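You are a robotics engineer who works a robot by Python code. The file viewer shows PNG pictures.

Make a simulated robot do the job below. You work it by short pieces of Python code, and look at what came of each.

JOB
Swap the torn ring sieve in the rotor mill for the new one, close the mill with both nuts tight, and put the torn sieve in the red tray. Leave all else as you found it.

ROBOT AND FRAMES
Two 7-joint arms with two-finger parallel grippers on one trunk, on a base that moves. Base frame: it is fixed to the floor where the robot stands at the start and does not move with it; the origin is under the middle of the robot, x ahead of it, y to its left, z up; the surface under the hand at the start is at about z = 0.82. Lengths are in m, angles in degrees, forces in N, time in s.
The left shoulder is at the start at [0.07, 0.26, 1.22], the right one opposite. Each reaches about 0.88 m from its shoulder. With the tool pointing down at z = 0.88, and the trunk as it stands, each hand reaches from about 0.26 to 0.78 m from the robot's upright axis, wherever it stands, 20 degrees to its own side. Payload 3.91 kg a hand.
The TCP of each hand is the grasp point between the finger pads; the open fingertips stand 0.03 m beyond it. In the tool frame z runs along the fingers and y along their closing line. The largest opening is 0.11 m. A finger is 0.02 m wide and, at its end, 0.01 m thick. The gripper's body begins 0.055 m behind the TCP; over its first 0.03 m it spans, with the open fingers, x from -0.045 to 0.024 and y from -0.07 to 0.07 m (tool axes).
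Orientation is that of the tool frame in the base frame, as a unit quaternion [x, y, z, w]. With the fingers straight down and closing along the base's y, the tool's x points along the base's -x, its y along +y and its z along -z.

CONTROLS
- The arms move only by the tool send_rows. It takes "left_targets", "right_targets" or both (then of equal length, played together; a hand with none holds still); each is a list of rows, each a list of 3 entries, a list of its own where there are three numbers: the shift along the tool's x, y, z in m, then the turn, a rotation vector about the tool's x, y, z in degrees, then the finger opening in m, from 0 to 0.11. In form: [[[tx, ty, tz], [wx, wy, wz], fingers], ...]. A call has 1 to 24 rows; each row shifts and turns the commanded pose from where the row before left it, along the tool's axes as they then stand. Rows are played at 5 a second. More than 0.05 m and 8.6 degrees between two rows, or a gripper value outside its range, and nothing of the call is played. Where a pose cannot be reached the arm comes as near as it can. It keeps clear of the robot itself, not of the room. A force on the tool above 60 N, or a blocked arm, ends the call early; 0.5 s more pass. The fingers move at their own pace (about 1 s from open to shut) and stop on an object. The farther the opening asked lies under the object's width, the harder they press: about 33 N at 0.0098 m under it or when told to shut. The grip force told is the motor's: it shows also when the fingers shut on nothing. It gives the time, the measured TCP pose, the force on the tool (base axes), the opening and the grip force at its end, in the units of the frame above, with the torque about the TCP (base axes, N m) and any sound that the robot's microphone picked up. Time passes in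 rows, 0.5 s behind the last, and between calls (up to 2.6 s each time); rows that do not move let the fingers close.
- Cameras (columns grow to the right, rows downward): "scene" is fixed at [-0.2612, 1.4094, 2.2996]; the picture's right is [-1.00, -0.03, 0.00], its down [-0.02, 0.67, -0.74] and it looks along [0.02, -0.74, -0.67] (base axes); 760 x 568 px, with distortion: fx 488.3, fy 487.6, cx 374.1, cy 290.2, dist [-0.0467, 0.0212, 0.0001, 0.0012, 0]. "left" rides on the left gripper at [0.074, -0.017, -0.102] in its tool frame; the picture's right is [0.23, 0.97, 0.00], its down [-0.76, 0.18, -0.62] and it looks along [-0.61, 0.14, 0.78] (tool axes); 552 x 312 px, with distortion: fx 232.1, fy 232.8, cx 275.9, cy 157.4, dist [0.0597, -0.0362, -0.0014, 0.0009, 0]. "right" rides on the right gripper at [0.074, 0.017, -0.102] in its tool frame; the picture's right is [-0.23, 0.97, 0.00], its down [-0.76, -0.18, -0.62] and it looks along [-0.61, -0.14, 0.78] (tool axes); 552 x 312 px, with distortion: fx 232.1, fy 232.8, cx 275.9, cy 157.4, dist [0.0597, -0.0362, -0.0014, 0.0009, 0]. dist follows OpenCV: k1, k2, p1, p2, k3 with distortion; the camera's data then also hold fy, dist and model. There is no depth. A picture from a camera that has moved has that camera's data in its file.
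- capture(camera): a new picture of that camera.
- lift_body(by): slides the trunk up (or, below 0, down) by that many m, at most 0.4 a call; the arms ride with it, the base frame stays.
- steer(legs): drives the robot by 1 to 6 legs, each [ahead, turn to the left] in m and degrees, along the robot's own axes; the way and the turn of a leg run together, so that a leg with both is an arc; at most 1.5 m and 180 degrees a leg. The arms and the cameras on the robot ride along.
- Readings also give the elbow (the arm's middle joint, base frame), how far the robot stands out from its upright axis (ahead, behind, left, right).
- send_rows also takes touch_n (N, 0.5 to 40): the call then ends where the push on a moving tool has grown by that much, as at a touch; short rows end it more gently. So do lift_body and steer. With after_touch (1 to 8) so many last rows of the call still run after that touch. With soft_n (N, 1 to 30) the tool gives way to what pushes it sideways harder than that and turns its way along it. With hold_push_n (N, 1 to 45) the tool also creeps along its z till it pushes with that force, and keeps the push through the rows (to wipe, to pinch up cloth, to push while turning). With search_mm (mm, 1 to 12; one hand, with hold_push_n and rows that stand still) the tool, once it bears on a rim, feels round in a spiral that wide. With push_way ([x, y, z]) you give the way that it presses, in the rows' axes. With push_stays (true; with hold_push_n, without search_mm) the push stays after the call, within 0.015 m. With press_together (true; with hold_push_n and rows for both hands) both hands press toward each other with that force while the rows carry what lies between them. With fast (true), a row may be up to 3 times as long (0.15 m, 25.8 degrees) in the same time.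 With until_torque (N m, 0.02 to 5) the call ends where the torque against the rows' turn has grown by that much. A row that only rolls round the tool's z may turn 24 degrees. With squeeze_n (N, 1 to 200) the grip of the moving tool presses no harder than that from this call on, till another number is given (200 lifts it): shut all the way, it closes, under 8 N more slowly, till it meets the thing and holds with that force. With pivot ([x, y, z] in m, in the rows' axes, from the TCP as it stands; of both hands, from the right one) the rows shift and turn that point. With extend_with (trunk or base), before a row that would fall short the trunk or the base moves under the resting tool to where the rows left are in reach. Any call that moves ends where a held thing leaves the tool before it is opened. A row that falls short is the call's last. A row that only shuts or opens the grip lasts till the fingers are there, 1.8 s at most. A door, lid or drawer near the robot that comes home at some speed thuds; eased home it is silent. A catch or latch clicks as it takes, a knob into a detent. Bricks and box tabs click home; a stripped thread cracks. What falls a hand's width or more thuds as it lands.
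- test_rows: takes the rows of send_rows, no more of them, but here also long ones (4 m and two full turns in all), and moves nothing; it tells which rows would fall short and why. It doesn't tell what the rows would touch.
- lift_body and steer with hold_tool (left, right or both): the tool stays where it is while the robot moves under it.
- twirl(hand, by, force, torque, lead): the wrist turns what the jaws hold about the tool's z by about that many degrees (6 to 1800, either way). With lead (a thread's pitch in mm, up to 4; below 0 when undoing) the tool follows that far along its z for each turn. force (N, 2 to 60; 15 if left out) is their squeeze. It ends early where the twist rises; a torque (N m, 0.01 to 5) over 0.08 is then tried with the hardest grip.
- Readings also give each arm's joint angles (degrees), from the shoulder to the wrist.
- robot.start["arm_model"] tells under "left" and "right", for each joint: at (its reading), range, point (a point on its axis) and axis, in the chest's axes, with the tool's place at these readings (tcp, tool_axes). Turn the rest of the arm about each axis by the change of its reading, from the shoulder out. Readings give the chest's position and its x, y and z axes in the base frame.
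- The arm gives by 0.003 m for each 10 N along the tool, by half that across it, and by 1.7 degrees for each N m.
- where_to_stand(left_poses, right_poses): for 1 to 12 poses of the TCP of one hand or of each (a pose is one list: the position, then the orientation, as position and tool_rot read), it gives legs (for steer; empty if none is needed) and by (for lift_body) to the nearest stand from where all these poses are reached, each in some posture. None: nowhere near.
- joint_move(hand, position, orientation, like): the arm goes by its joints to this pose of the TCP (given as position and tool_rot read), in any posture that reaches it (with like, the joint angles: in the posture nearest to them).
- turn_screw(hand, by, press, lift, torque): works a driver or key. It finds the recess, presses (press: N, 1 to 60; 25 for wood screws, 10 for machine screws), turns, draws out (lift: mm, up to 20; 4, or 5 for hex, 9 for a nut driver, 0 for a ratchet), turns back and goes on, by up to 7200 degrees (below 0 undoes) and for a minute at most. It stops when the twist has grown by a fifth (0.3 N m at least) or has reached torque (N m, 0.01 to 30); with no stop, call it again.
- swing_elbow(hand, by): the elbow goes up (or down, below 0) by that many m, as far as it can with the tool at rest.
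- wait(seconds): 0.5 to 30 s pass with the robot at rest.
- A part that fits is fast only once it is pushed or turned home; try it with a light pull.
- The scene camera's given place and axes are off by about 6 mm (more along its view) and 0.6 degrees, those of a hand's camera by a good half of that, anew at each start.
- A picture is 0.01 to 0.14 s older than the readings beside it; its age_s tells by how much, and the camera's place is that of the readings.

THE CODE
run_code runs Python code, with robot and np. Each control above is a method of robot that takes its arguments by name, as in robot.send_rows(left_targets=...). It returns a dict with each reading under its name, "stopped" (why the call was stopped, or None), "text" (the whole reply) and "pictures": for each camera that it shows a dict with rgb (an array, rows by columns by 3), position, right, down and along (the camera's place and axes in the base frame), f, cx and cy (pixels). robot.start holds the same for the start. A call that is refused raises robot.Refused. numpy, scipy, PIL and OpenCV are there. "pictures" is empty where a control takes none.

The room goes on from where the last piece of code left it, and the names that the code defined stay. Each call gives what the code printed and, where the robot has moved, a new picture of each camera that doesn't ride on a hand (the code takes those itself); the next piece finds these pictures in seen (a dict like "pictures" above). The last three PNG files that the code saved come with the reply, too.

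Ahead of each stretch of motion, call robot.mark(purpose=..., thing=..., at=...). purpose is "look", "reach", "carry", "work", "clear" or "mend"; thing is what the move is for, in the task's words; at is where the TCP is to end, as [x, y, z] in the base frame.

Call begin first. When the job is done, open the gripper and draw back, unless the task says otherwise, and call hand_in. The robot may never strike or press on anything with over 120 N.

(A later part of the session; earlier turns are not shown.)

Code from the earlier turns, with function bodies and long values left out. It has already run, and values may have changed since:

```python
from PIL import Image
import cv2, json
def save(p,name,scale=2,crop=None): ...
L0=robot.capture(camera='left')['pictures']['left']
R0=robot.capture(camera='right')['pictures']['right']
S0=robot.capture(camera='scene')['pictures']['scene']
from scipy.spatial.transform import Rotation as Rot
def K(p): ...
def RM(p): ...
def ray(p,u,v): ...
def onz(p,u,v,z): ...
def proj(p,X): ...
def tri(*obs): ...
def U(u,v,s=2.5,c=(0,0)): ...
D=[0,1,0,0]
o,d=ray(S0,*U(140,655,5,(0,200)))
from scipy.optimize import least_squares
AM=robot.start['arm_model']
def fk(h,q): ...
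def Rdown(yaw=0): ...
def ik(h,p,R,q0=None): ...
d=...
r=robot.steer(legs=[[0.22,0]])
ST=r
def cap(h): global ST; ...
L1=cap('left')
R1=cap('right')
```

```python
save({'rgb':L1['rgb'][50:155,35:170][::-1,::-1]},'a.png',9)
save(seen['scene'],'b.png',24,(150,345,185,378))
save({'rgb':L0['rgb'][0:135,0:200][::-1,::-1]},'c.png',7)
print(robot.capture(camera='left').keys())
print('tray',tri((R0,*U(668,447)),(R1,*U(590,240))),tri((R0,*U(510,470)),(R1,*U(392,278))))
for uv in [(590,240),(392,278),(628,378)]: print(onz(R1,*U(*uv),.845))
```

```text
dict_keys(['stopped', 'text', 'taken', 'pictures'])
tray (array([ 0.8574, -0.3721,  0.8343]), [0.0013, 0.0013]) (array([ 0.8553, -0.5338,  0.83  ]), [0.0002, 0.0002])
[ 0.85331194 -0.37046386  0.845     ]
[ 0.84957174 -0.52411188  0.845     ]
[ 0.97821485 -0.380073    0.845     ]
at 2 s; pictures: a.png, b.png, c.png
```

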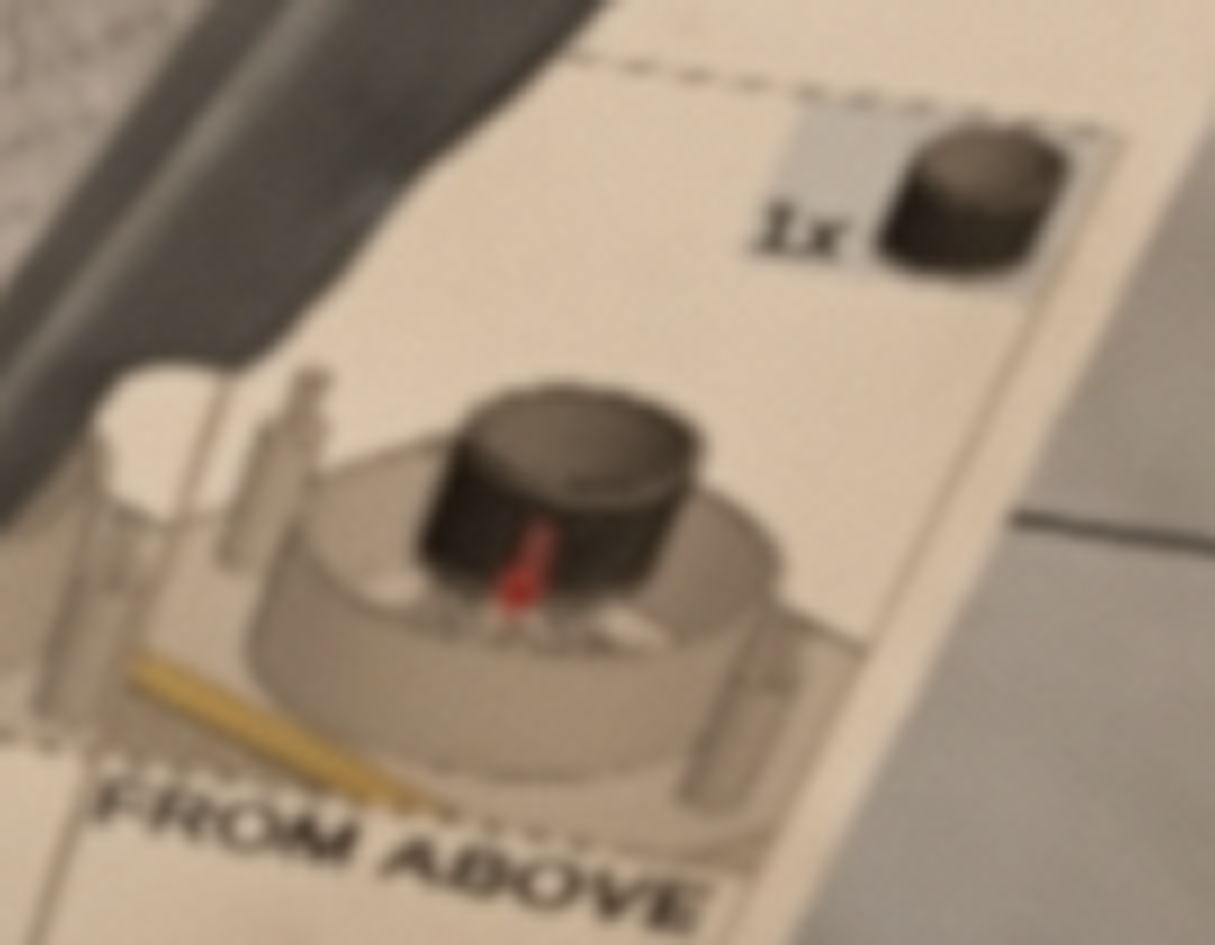

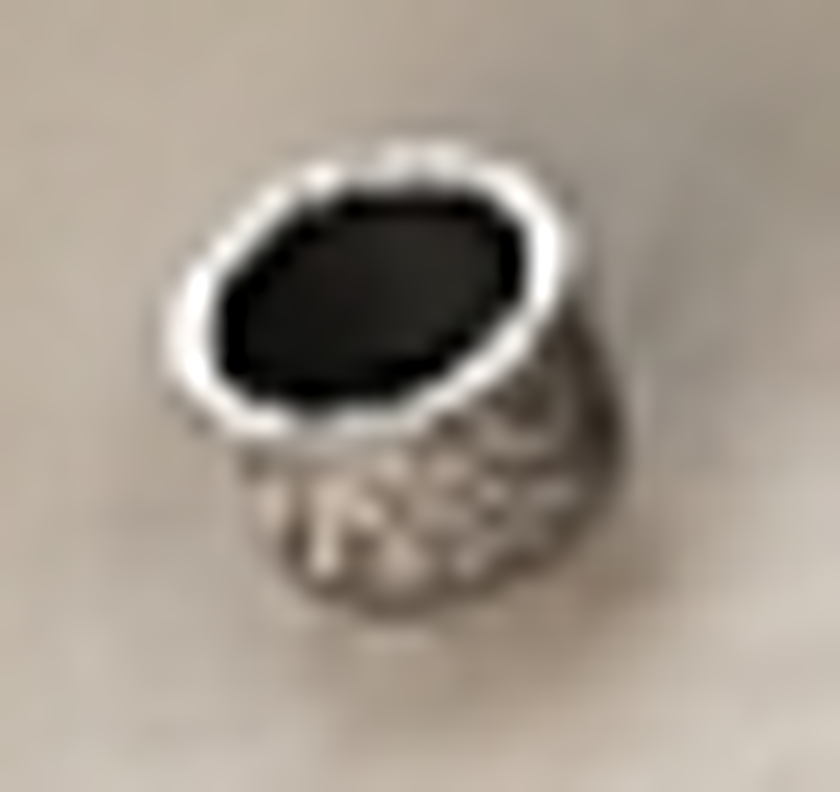

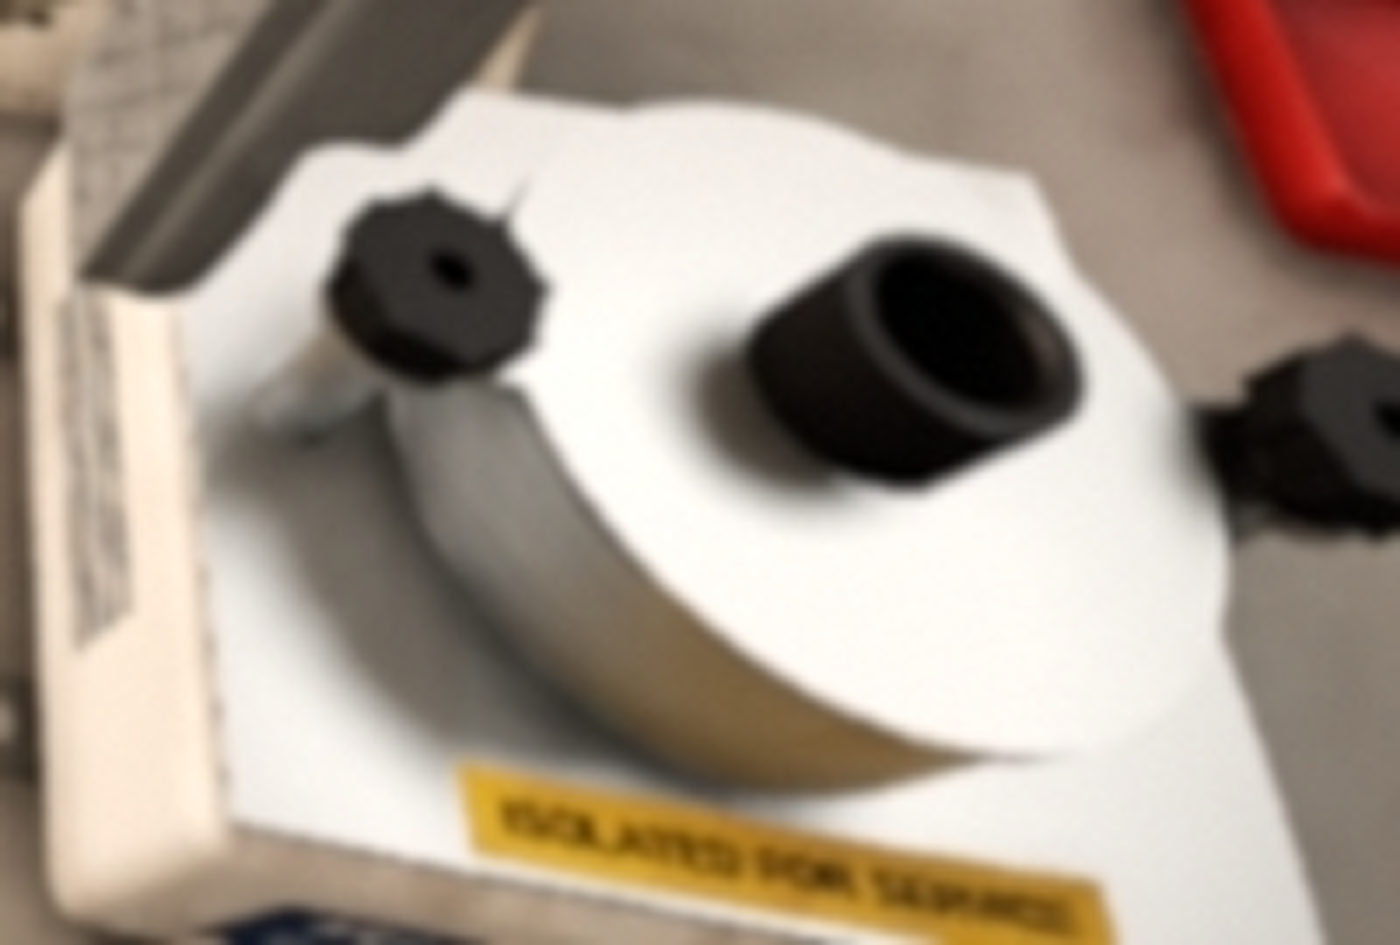

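```python
from scipy.spatial.transform import Slerp
from scipy.interpolate import CubicSpline, PchipInterpolator
W={'left':.11,'right':.11}
def pose(h): return np.array(ST[h+'_position'],float),Rot.from_quat(ST[h+'_tool_rot'])
def yawof(R): 
    y=R.as_matrix()[:,1]; return float(np.degrees(np.arctan2(-y[0],y[1])))
def RD(yaw): return Rot.from_matrix(Rdown(yaw))
def chaikin(P,r):
    # polyline with rounded corners
    out=[P[0]]
    for i in range(1,len(P)-1):
        a,b,c=P[i-1],P[i],P[i+1]
        ra=min(r,np.linalg.norm(a-b)*.5);rc=min(r,np.linalg.norm(c-b)*.5)
        A=b+(a-b)/np.linalg.norm(a-b)*ra;C=b+(c-b)/np.linalg.norm(c-b)*rc
        for t in np.linspace(0,1,9): out.append((1-t)**2*A+2*t*(1-t)*b+t*t*C)
    out.append(P[-1]);return np.array(out)
def plan(h,pts,R=None,w=None,n=None,step=.035,rs=(0,1),ws=(0,1),r=.04,start=None):
    p0,R0_=pose(h) if start is None else start
    if R is None: R=R0_
    elif np.isscalar(R): R=RD(R)
    pts=np.atleast_2d(np.array(pts,float))
    P=chaikin(np.vstack([p0,pts]),r)
    s=np.r_[0,np.cumsum(np.linalg.norm(np.diff(P,axis=0),axis=1)+1e-9)]
    rv=(R0_.inv()*R).as_rotvec();ang=np.degrees(np.linalg.norm(rv))
    def prof(n):
        v=np.minimum(np.minimum(np.arange(n)+.8,n-np.arange(n)-.4)/2.2,1);return np.cumsum(v)/v.sum()
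    if n is None:
        n=1
        while True:
            dm=np.diff(np.r_[0,prof(n)]).max()
            if dm*s[-1]<=step and dm*ang/(rs[1]-rs[0])<=8.3: break
            n+=1
    rows=[];pp,Rp=p0,R0_;w0=W[h];w=w0 if w is None else w
    for u in prof(n):
        p=np.array([np.interp(u*s[-1],s,P[:,k]) for k in range(3)])
        Ru=R0_*Rot.from_rotvec(rv*np.clip((u-rs[0])/(rs[1]-rs[0]),0,1))
        wu=w0+(w-w0)*np.clip((u-ws[0])/(ws[1]-ws[0]),0,1)
        rows.append([Rp.inv().apply(p-pp).tolist(),(Rp.inv()*Ru).as_rotvec(degrees=True).tolist(),float(wu)]);pp,Rp=p,Ru
    return rows
def show(r,hs=('left','right')):
    print('t',r['t'],'stopped:',r['stopped'])
    for h in hs:
        R=Rot.from_quat(r[h+'_tool_rot'])
        print(h,r[h+'_position'],'yaw %.1f'%yawof(R),'z',R.as_matrix()[:,2].round(3),'F',r[h+'_ft_force'],'T',r[h+'_wrist_torque'],'w',r[h+'_width'],'g',r[h+'_gripper_force'],'q',r[h+'_joint angles'])
    known=('t:','left_','right_','trunk travel','robot x','stands out','chest ')
    for l in r['text'].split('\n'):
        if not l.startswith(known) or 'mean' in l: print('  >',l)
def send(left=None,right=None,**k):
    global ST
    a={}
    if left is not None: a['left_targets']=left
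    if right is not None: a['right_targets']=right
    ST=robot.send_rows(**a,**k)
    if left is not None: W['left']=left[-1][2]
    if right is not None: W['right']=right[-1][2]
    show(ST,[h for h,x in(('left',left),('right',right)) if x is not None]);return ST
def still(w,n=1): return [[[0,0,0],[0,0,0],w] for _ in range(n)]
rows=plan('left',[[.697,-.015,1.095]],-75,w=.075)
print(len(rows),robot.test_rows(left_targets=rows)['text'])
c=np.array(ST['chest position'])
for yaw in(-45,-75,-100,-130,-170): print(yaw,ik('left',np.array([.698,-.02,1.02])-c,Rdown(yaw)))
```

```text
11 every row is in reach
-45 (array([ 113.,   -4., -111.,   93.,  -66.,   22.,  142.]), 0.0)
-75 (array([ 115.,   -5., -114.,   93.,  -63.,   23.,  113.]), 0.0)
-100 (array([ 114.,   -5., -113.,   93.,  -64.,   23.,   88.]), 0.0)
-130 (array([ 117.,   -6., -117.,   94.,  -59.,   25.,   60.]), 0.0)
-170 (array([ 122.,   -8., -125.,   95.,  -48.,   28.,   24.]), 0.0)
at 2 s; pictures: scene
```

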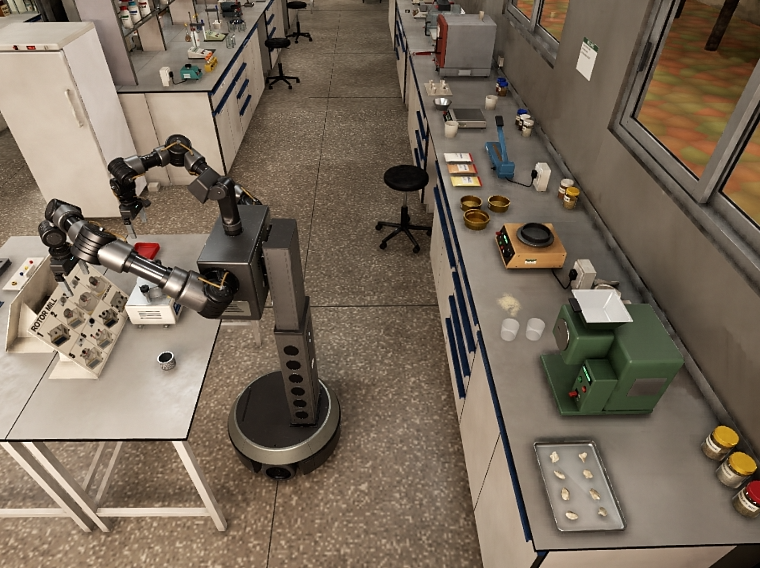

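```python
robot.mark(purpose='reach',thing='left nut',at=[.698,-.02,1.02])
rows=plan('left',[[.697,-.018,1.085]],-80,w=.075)
send(left=rows)
L2=cap('left');save(L2,'l.png',2.5)
print(ST['chest position'])
```

```text
t 4.6 stopped: None
left [0.6993, -0.0185, 1.0843] yaw -80.0 z [ 0.  0. -1.] F [-0.4, 0.1, 0.1] T [0.01, 0.0, 0.01] w 0.0752 g 0.2 q [127.2, -5.9, -119.2, 94.2, -53.9, 34.6, 111.5]
  > left joints allow a turn about the tool's z of: [160.0, -70.0]
[0.2159, -0.0004, 1.22]
at 5 s; pictures: scene, l.png
```

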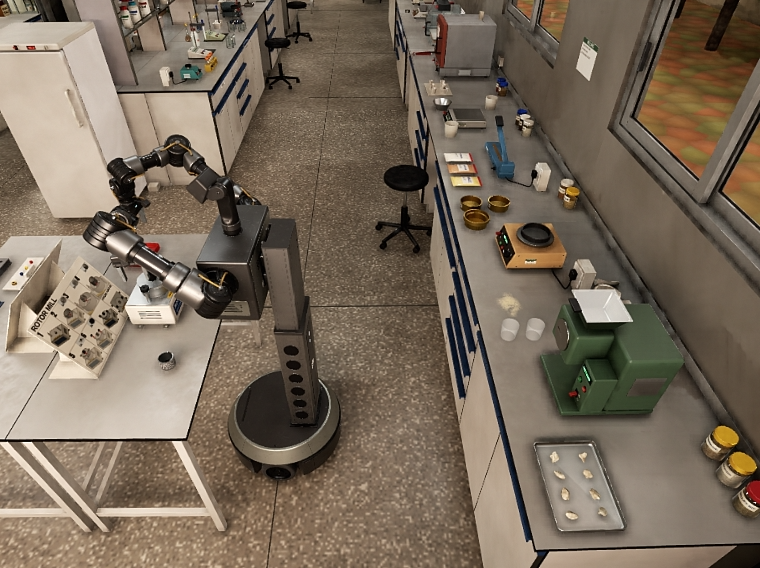

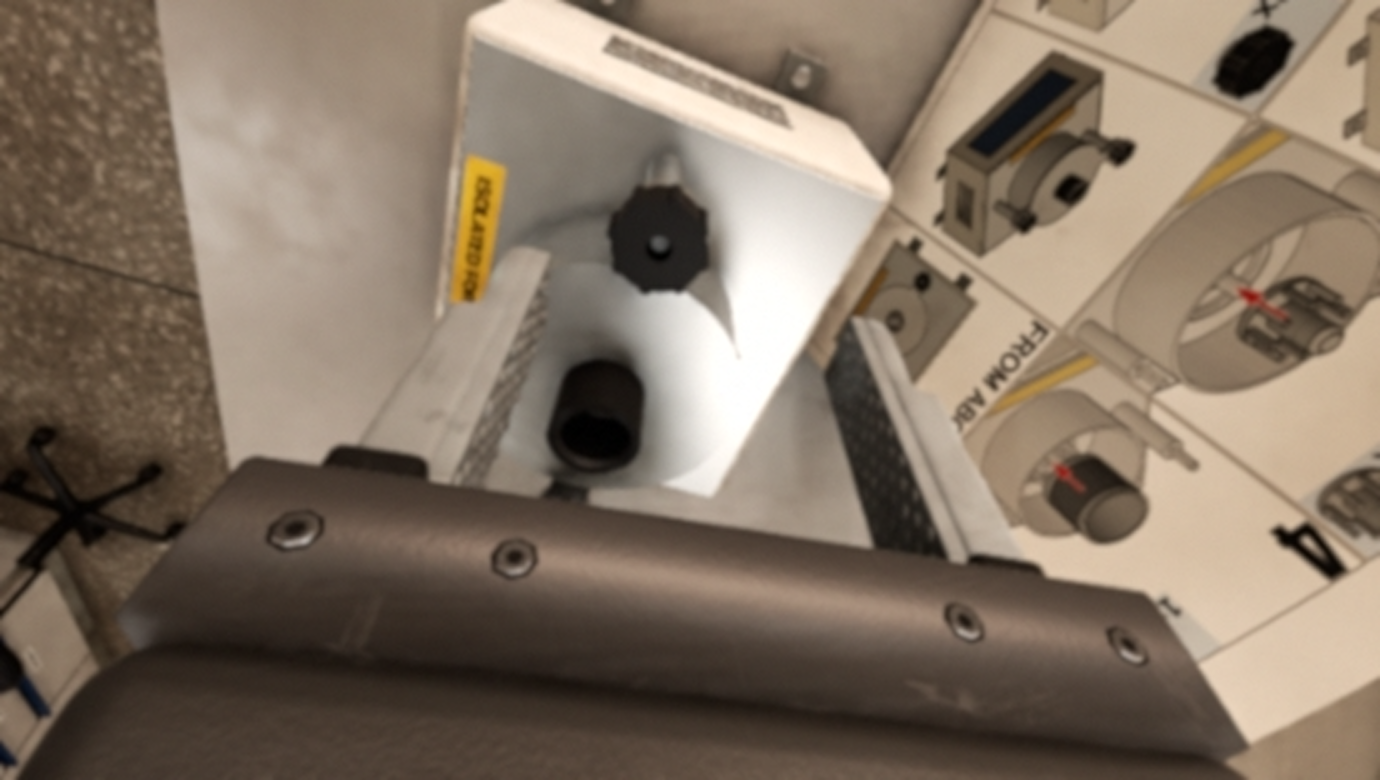

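```python
def tiles(items,name,half=12,s=10,cols=5,gamma=1.0):
    T=[]
    for lab,p,u,v in items:
        n=2*half*s
        M=np.array([[1/s,0,u-(n/2)/s],[0,1/s,v-(n/2)/s]])
        t=cv2.warpAffine(p['rgb'],M,(n,n),flags=cv2.INTER_CUBIC|cv2.WARP_INVERSE_MAP)
        t=(255*(t/255.)**gamma).astype(np.uint8)
        cv2.drawMarker(t,(n//2,n//2),(0,255,0),cv2.MARKER_CROSS,12,1)
        cv2.putText(t,lab,(3,14),0,.5,(0,255,255),1);t[:,-1]=255;t[-1]=255
        T.append(t)
    while len(T)%cols: T.append(np.zeros_like(T[0]))
    Image.fromarray(np.vstack([np.hstack(T[i:i+cols]) for i in range(0,len(T),cols)])).save(name)
PIC={'L0':L0,'L1':L1,'L2':L2,'R0':R0,'R1':R1}
OBS={ # in 2.5x px
'nutL':{'L0':(339,240),'L2':(659,246),'R0':(1297,319)},
'nutR':{'L0':(1,187),'R0':(922,397)},
'fun':{'L0':(155,214),'L2':(594,435)},
'labA':{'L0':(331,33),'L2':(468,154),'R0':(1176,108)},
'labB':{'L0':(336,65),'L2':(506,165),'R0':(1171,140)},
'labD':{'L0':(106,22),'R0':(920,208)},
'boltLF':{'L0':(504,79),'L2':(608,-1)},
'boltLB':{'L0':(506,226),'L2':(802,75)},
'boltRB':{'R0':(803,325),'R1':(766,22)},
'cAbove':{'L1':(347,66),'L2':(896,321),'R1':(1068,147)},
'cAboveN':{'L1':(394,75),'L2':(922,282),'R1':(1121,133)},
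'cAboveM':{'L1':(300,57),'R1':(1016,161)},
'cNut':{'L0':(566,440),'L1':(597,195),'L2':(1253,62)},
'cFun':{'L0':(495,401),'L1':(501,142),'L2':(1072,189),'R1':(1295,145)},
'trayA':{'R0':(668,447),'R1':(590,240)},
}
tiles([(k+' '+c,PIC[c],*U(*uv)) for k,o in OBS.items() for c,uv in o.items()],'a.png',half=10,s=10,cols=7,gamma=.7)
save(L2,'b.png',9,(180,50,370,200))
```

```text
at 5 s; pictures: a.png, b.png
```

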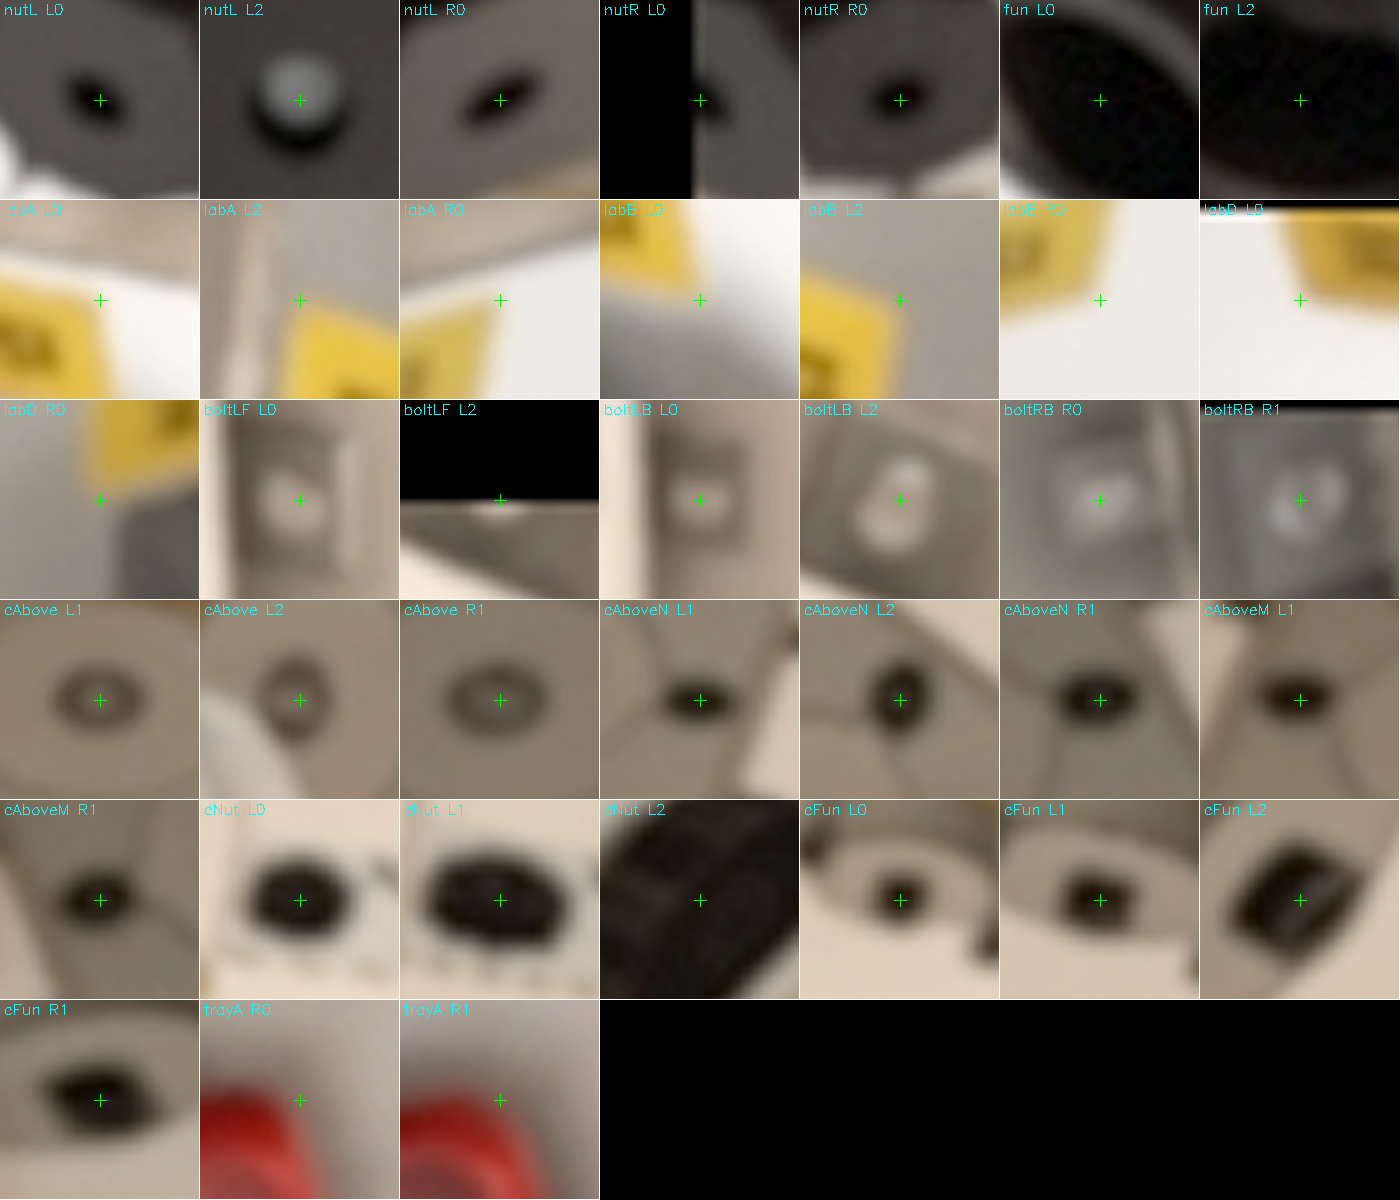

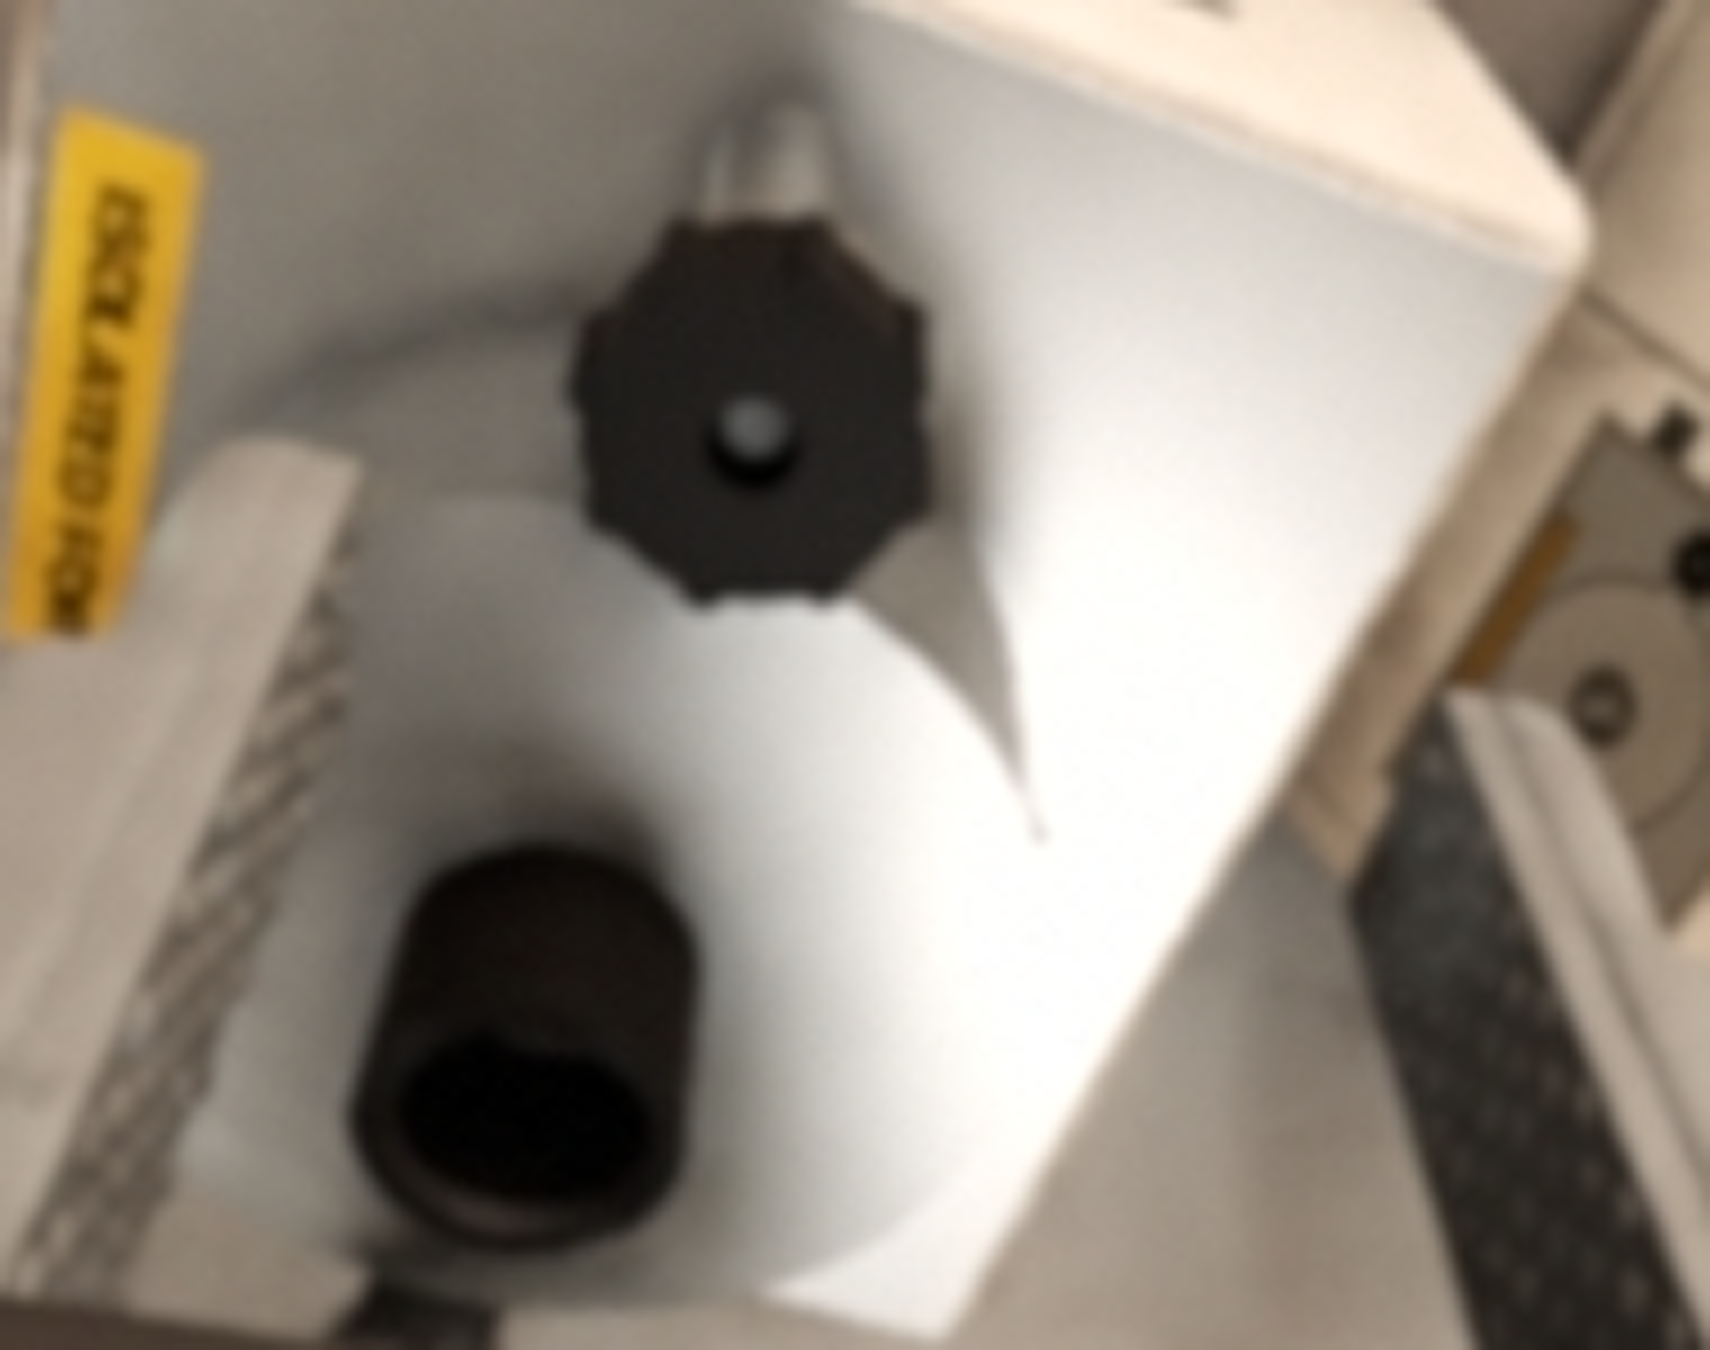

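```python
OB={k:{c:U(*uv) for c,uv in o.items()} for k,o in OBS.items()}
def adj(k,c,du,dv): OB[k][c]=(OB[k][c][0]+du,OB[k][c][1]+dv)
adj('nutL','L0',-.2,0);adj('nutL','L2',0,.7);adj('labB','L2',.3,1);adj('labB','R0',-.5,0);adj('labA','L0',0,.3);adj('cAbove','L2',-.4,0);adj('cAbove','R1',-.3,0)
for k in('boltLF','trayA'): OB.pop(k)
OB['fun']['L2']=U(518,1122,9,(180,50))
OB['fun']['L0']=(199-((968+.5)/7-.5),134-((333+.5)/7-.5))
# tool-fixed features: (picture, side, near/far, uv)
FT=[('L1',-1,1,U(476,237)),('L1',1,1,U(914,331)),('L1',1,-1,U(884,385)),('L2',-1,1,U(360,462,9,(180,50))),('L2',1,1,U(1448,692,9,(180,50))),('L2',1,-1,U(1347,895,9,(180,50))),
('R1',-1,1,U(471,309)),('R1',-1,-1,U(503,368)),('R1',1,1,U(931,208)),('R1',1,-1,U(923,275))]
SC=[('L1',0,-1,U(296,529)),('L1',1,-1,U(514,558)),('L1',1,1,U(965,621)),('L1',0,1,U(1128,645)),('R1',0,-1,U(249,616)),('R1',1,-1,U(422,591)),('R1',1,1,U(906,519)),('R1',0,1,U(1148,485))]
def corr(p,c,e=np.zeros(6)):
    q=dict(p);Rt=Rot.from_quat(p['tq'])
    dR=Rot.from_rotvec(e[3:])*Rot.from_rotvec(Rt.apply(c[3:]))
    q['position']=p['tp']+Rot.from_rotvec(e[3:]).apply(p['position']-p['tp']+Rt.apply(c[:3]))+e[:3]
    for k in('right','down','along'): q[k]=dR.apply(p[k])
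    return q
def toolcam(p):
    Rt=Rot.from_quat(p['tq']).inv()
    return Rt.apply(p['position']-p['tp']).round(4),Rt.apply(p['along']).round(4),Rt.apply(p['right']).round(4)
for k,p in PIC.items(): print(k,toolcam(p))
def BA(useF=True,verbose=True):
    ks=[k for k in OB if len(OB[k])>1];ps=list(PIC)
    X0=np.array([tri(*[(PIC[c],*uv) for c,uv in OB[k].items()])[0] for k in ks])
    g0=np.array([.006,.03,.024,.05,-.06,.024,.025,-.06])
    def un(x): return {'left':x[:6],'right':x[6:12]},x[12:20],x[20:20+6*len(ps)].reshape(-1,6),x[20+6*len(ps):].reshape(-1,3)
    def f(x,det=False):
        C,g,E,X=un(x);Q={c:corr(PIC[c],C[PIC[c]['hand']],E[i]) for i,c in enumerate(ps)};res=[];lab=[]
        for k,Xk in zip(ks,X):
            for c,uv in OB[k].items(): res.append((proj(Q[c],Xk)[0]-uv)/.4);lab.append((k,c))
        for c,sd,nf,uv in FT:
            p=PIC[c];P=p['tp']+Rot.from_quat(p['tq']).apply([nf*g[0],sd*p['w']/2,g[1]])
            res.append((proj(corr(p,C[p['hand']]),P)[0]-uv)/(1 if useF else 300));lab.append(('tip',c))
        for c,j,sd,uv in SC:
            p=PIC[c];s=g[2+3*j:5+3*j]*[1,sd,1];P=p['tp']+Rot.from_quat(p['tq']).apply(s)
            res.append((proj(corr(p,C[p['hand']]),P)[0]-uv)/(1 if useF else 300));lab.append(('scr',c))
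        if det: return [(l,(r*.4).round(1).tolist()) for l,r in zip(lab,res) if np.abs(r).max()>1.8]
        return np.r_[np.concatenate(res),x[:12]/np.tile([.003]*3+[.006]*3,2),(g-g0)/[.01,.002,.02,.05,.02,.02,.05,.02],(E/([.0005]*3+[.0015]*3)).ravel()]
    s=least_squares(f,np.r_[np.zeros(12),g0,np.zeros(6*len(ps)),X0.ravel()],loss='soft_l1',f_scale=2,x_scale=.001,max_nfev=25)
    C,g,E,X=un(s.x)
    if verbose:
        print({h:(C[h]*1000).round(1) for h in C},g.round(4));print(f(s.x,True));print({c:(E[i,:3]*1000).round(1).tolist() for i,c in enumerate(ps)})
        print({k:x.round(4).tolist() for k,x in zip(ks,X) if k[0]!='c'})
    return C,dict(zip(ks,X))
BA(False);CAL,XP=BA()
```

```text
L0 (array([ 0.0738, -0.016 , -0.1028]), array([-0.606 ,  0.1418,  0.7827]), array([0.2291, 0.9733, 0.001 ]))
L1 (array([ 0.0733, -0.0166, -0.1017]), array([-0.6076,  0.1414,  0.7815]), array([0.2303, 0.9731, 0.0029]))
L2 (array([ 0.0746, -0.0177, -0.1028]), array([-0.6047,  0.1401,  0.784 ]), array([2.262e-01, 9.740e-01, 5.000e-04]))
R0 (array([ 0.074 ,  0.017 , -0.1019]), array([-0.6072, -0.1427,  0.7816]), array([-2.290e-01,  9.734e-01, -3.000e-04]))
R1 (array([ 0.075 ,  0.0161, -0.103 ]), array([-0.6087, -0.1415,  0.7807]), array([-2.272e-01,  9.738e-01, -7.000e-04]))
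{'left': array([ 3. , -0.9,  0.1,  3.5, -0.4, -0. ]), 'right': array([-1.6, -0.1, -0. , -0. , -4.8, -2.7])} [ 0.0061  0.03    0.0234  0.0495 -0.0608  0.0235  0.0262 -0.0608]
[]
{'L0': [0.2, -0.0, 0.1], 'L1': [-0.2, 0.0, -0.0], 'L2': [0.0, 0.0, -0.1], 'R0': [-0.2, 0.2, -0.1], 'R1': [0.2, -0.2, 0.1]}
{'nutL': [0.6891, -0.0243, 1.0069], 'nutR': [0.6981, -0.1881, 1.0063], 'fun': [0.6931, -0.1069, 1.0144], 'labA': [0.6103, -0.0506, 0.9315], 'labB': [0.6256, -0.0498, 0.9314], 'labD': [0.6312, -0.1684, 0.932], 'boltLB': [0.7471, 0.0192, 0.826], 'boltRB': [0.759, -0.2277, 0.8273]}
{'left': array([ 1.3, -1.4,  1.4,  3.3,  1.2,  3.9]), 'right': array([-5.9, -2. ,  2.9, -5. ,  3.7, -3.4])} [ 0.0091  0.0282  0.0238  0.0439 -0.0654  0.0237  0.0241 -0.0654]
[(('tip', 'L2'), [0.9, 0.9]), (('tip', 'R1'), [0.2, 1.0])]
{'L0': [0.0, -0.1, 0.1], 'L1': [-0.3, -0.3, 0.0], 'L2': [0.7, 0.2, -0.2], 'R0': [-0.5, 0.3, 0.0], 'R1': [0.2, -0.2, 0.0]}
{'nutL': [0.6895, -0.0259, 1.0048], 'nutR': [0.6977, -0.1892, 1.0046], 'fun': [0.693, -0.1077, 1.0133], 'labA': [0.6106, -0.0516, 0.9299], 'labB': [0.6259, -0.0508, 0.9298], 'labD': [0.631, -0.1692, 0.9308], 'boltLB': [0.7476, 0.0179, 0.8242], 'boltRB': [0.7601, -0.2271, 0.8208]}
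at 5 s; pictures: none, as the robot has not moved
```

```python
C0,_=BA(False,False)
CAL={h:(C0[h]+CAL[h])/2 for h in CAL}
def cc(p): return corr(p,CAL[p['hand']])
def circ(c,r,z,n=48): 
    a=np.linspace(0,2*np.pi,n+1);return np.c_[c[0]+r*np.cos(a),c[1]+r*np.sin(a),np.full(n+1,z)]
def over(p,curves,name,s,crop,gamma=.7,dots=True):
    im=cv2.resize(np.ascontiguousarray(p['rgb'][crop[1]:crop[3],crop[0]:crop[2]]),None,fx=s,fy=s,interpolation=cv2.INTER_CUBIC)
    im=(255*(im/255.)**gamma).astype(np.uint8);cols=[(0,255,0),(255,0,0),(0,160,255),(255,0,255),(255,255,0),(0,255,255)]
    for i,c in enumerate(curves):
        for uv in proj(p,c):
            cv2.circle(im,(int(round((uv[0]-crop[0]+.5)*s-.5)),int(round((uv[1]-crop[1]+.5)*s-.5))),2,cols[i%6],-1)
    Image.fromarray(im).save(name)
nL=tri(*[(cc(PIC[c]),*uv) for c,uv in OB['nutL'].items()]);print(nL);nL=nL[0]
for uv in[(700,607),(828,603),(928,520),(568,395),(592,520)]:
    d=onz(cc(L2),*U(*uv,9,(180,50)),nL[2])-nL;print(np.hypot(*d[:2]).round(4),np.degrees(np.arctan2(d[1],d[0])).round(1))
ctr=np.array([.6935,-.107])
cv=[circ(ctr,.0165,1.014),circ(ctr,.0165,.985),circ(ctr,.066,.985,96),circ(nL,.017,1.006),circ(nL,.017,.994),circ(ctr,.066,.931,96)]
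over(cc(L2),cv,'a.png',7,(180,50,370,200),.55);over(cc(L0),cv,'b.png',7,(0,0,200,135),.55);over(cc(R0),cv,'c.png',6,(330,50,552,185),.55)
```

```text
(array([ 0.6893, -0.0253,  1.0056]), [0.0006, 0.0004, 0.0008])
0.0178 -87.3
0.0174 -46.1
0.0175 -2.8
0.0176 -171.9
0.0176 -131.3
at 5 s; pictures: a.png, b.png, c.png
```

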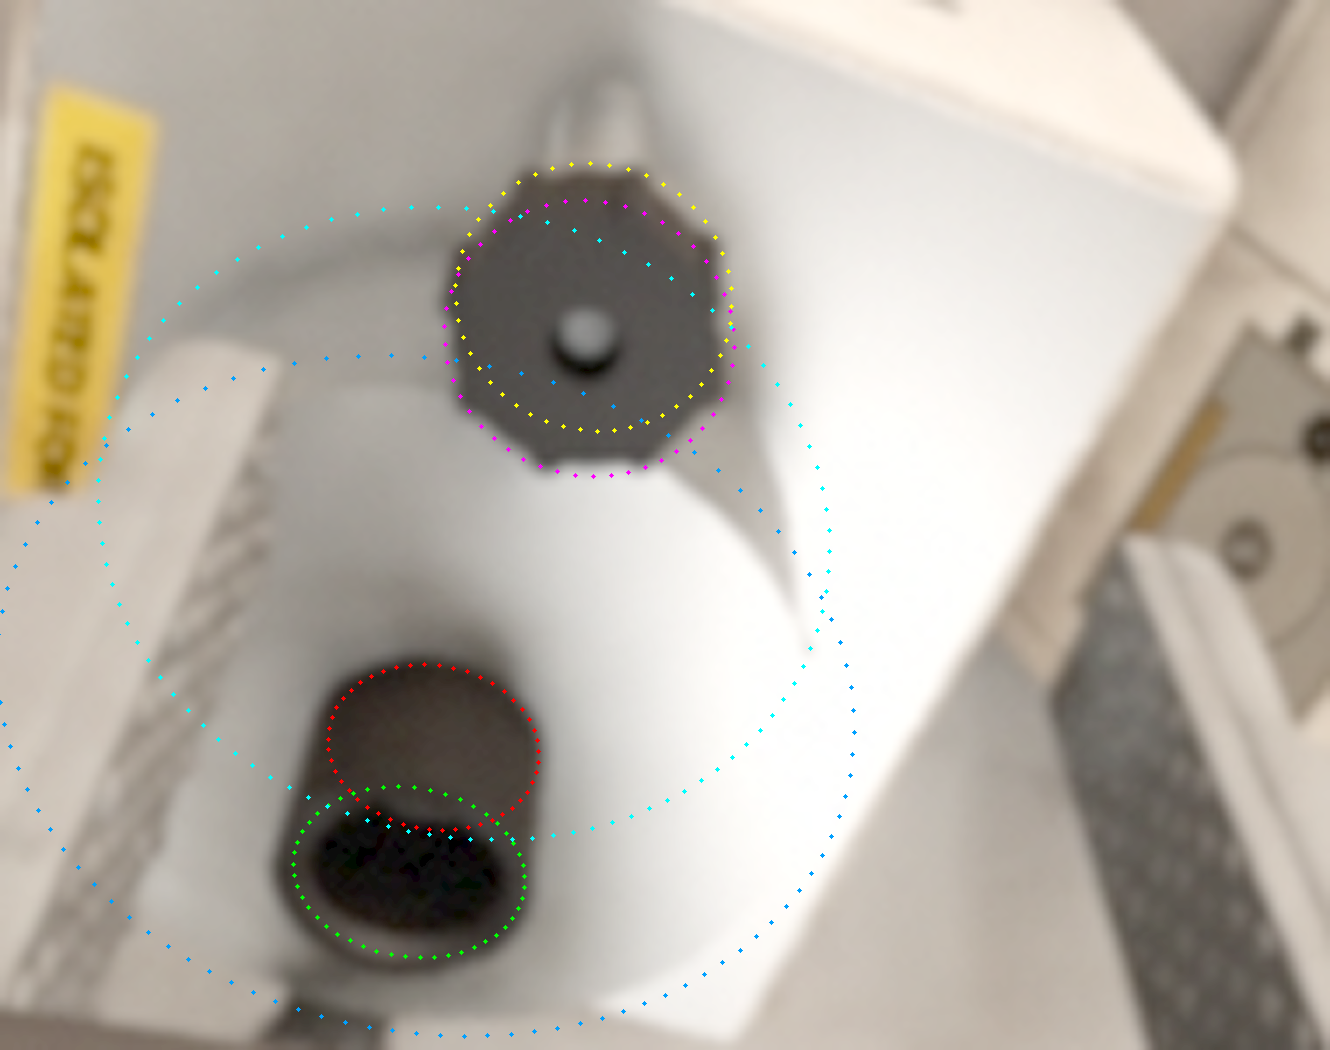

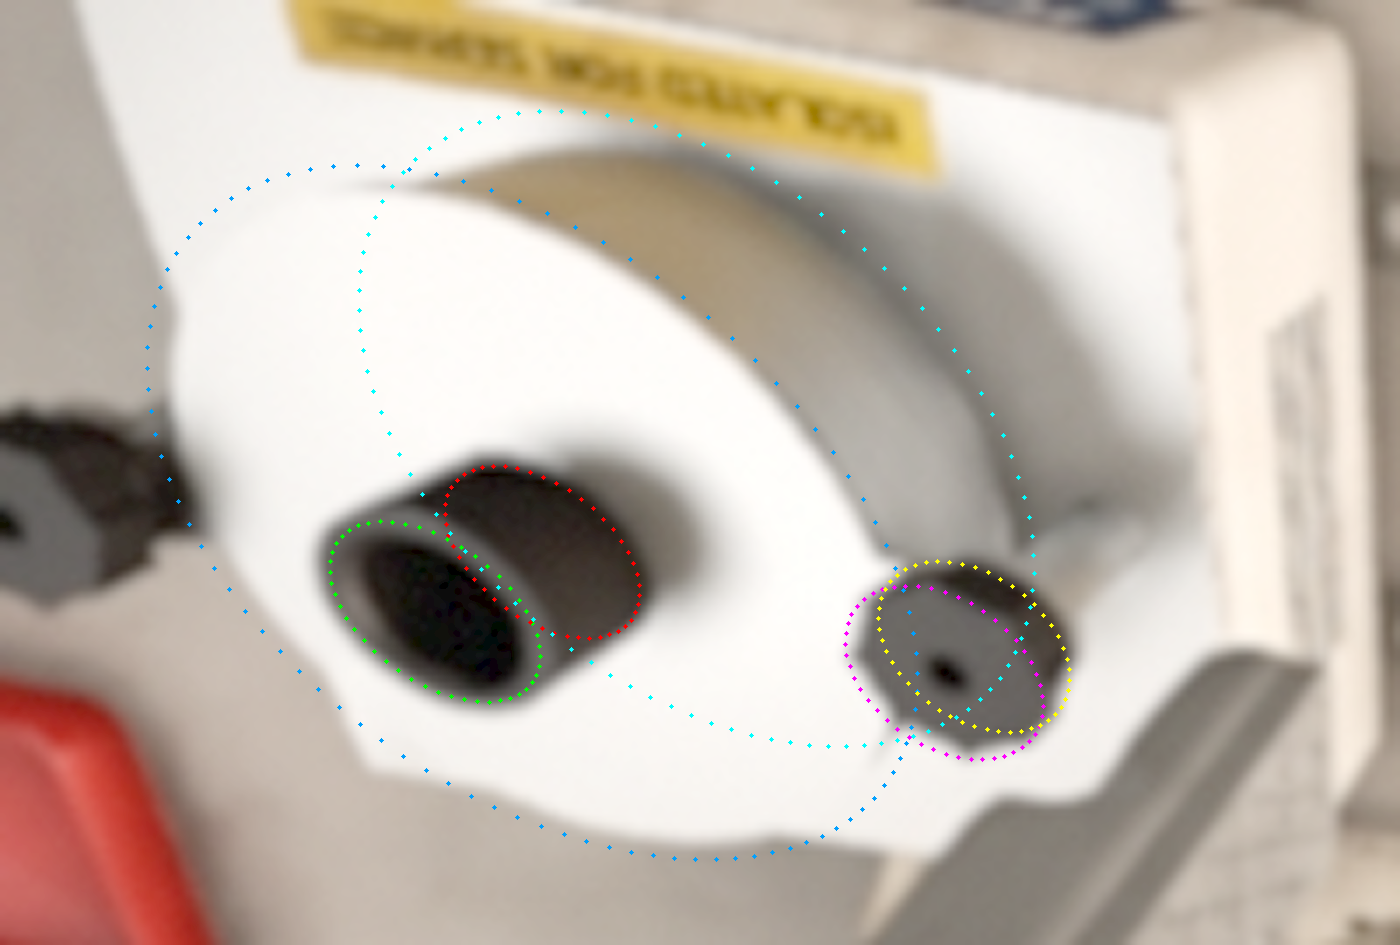

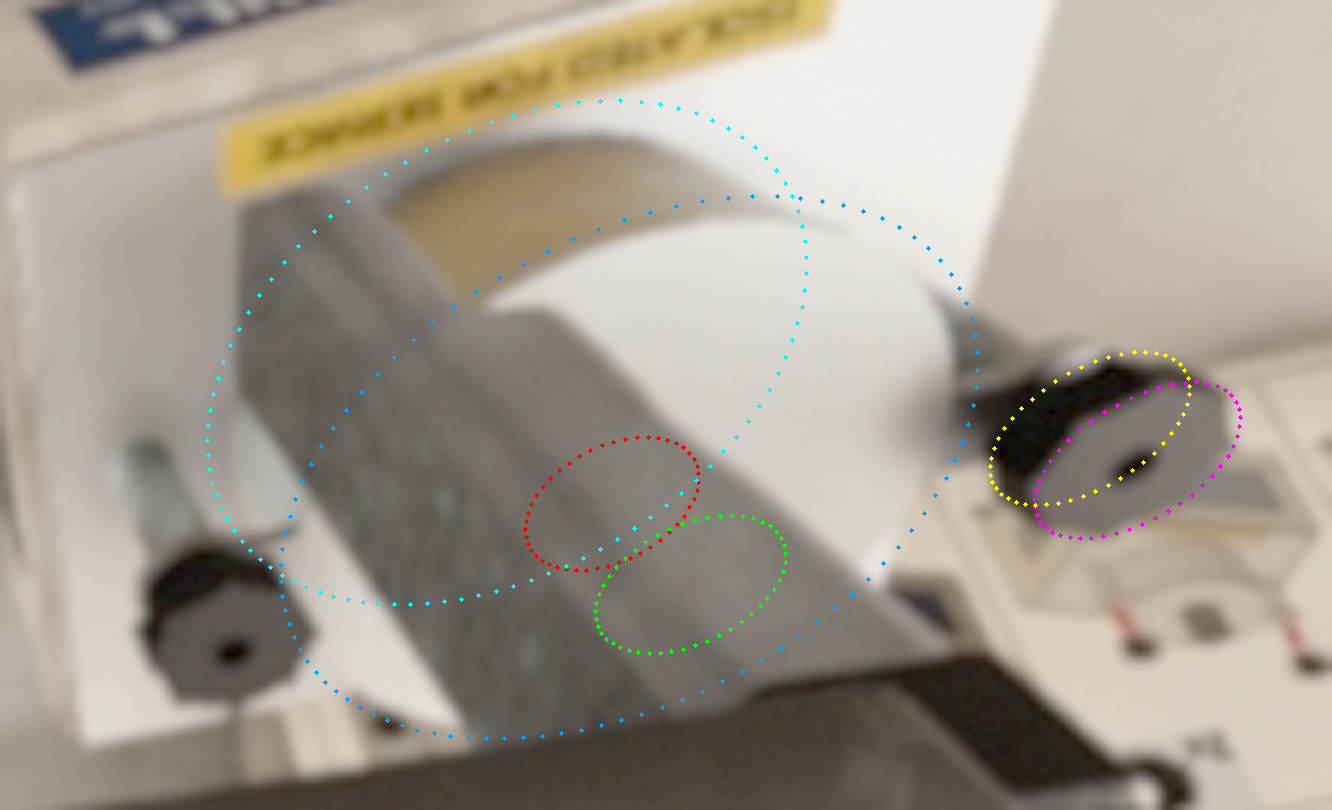

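```python
robot.mark(purpose='reach',thing='left nut',at=[.6893,-.0253,1.0205])
rows=plan('left',[[.6893,-.0253,1.05],[.6893,-.0253,1.0205]],-111.5,w=.048,step=.02,r=.015)
send(left=rows,touch_n=8)
L3=cap('left');save(L3,'l.png',2.5)
```

```text
t 7.8 stopped: None
left [0.69, -0.0253, 1.0224] yaw -111.3 z [-0.006  0.001 -1.   ] F [0.8, 0.2, -0.4] T [0.03, -0.03, -0.03] w 0.0494 g 0.0 q [123.4, -9.4, -125.4, 96.5, -45.6, 28.8, 85.4]
  > left joints allow a turn about the tool's z of: [120.0, -100.0]
at 8 s; pictures: scene, l.png
```

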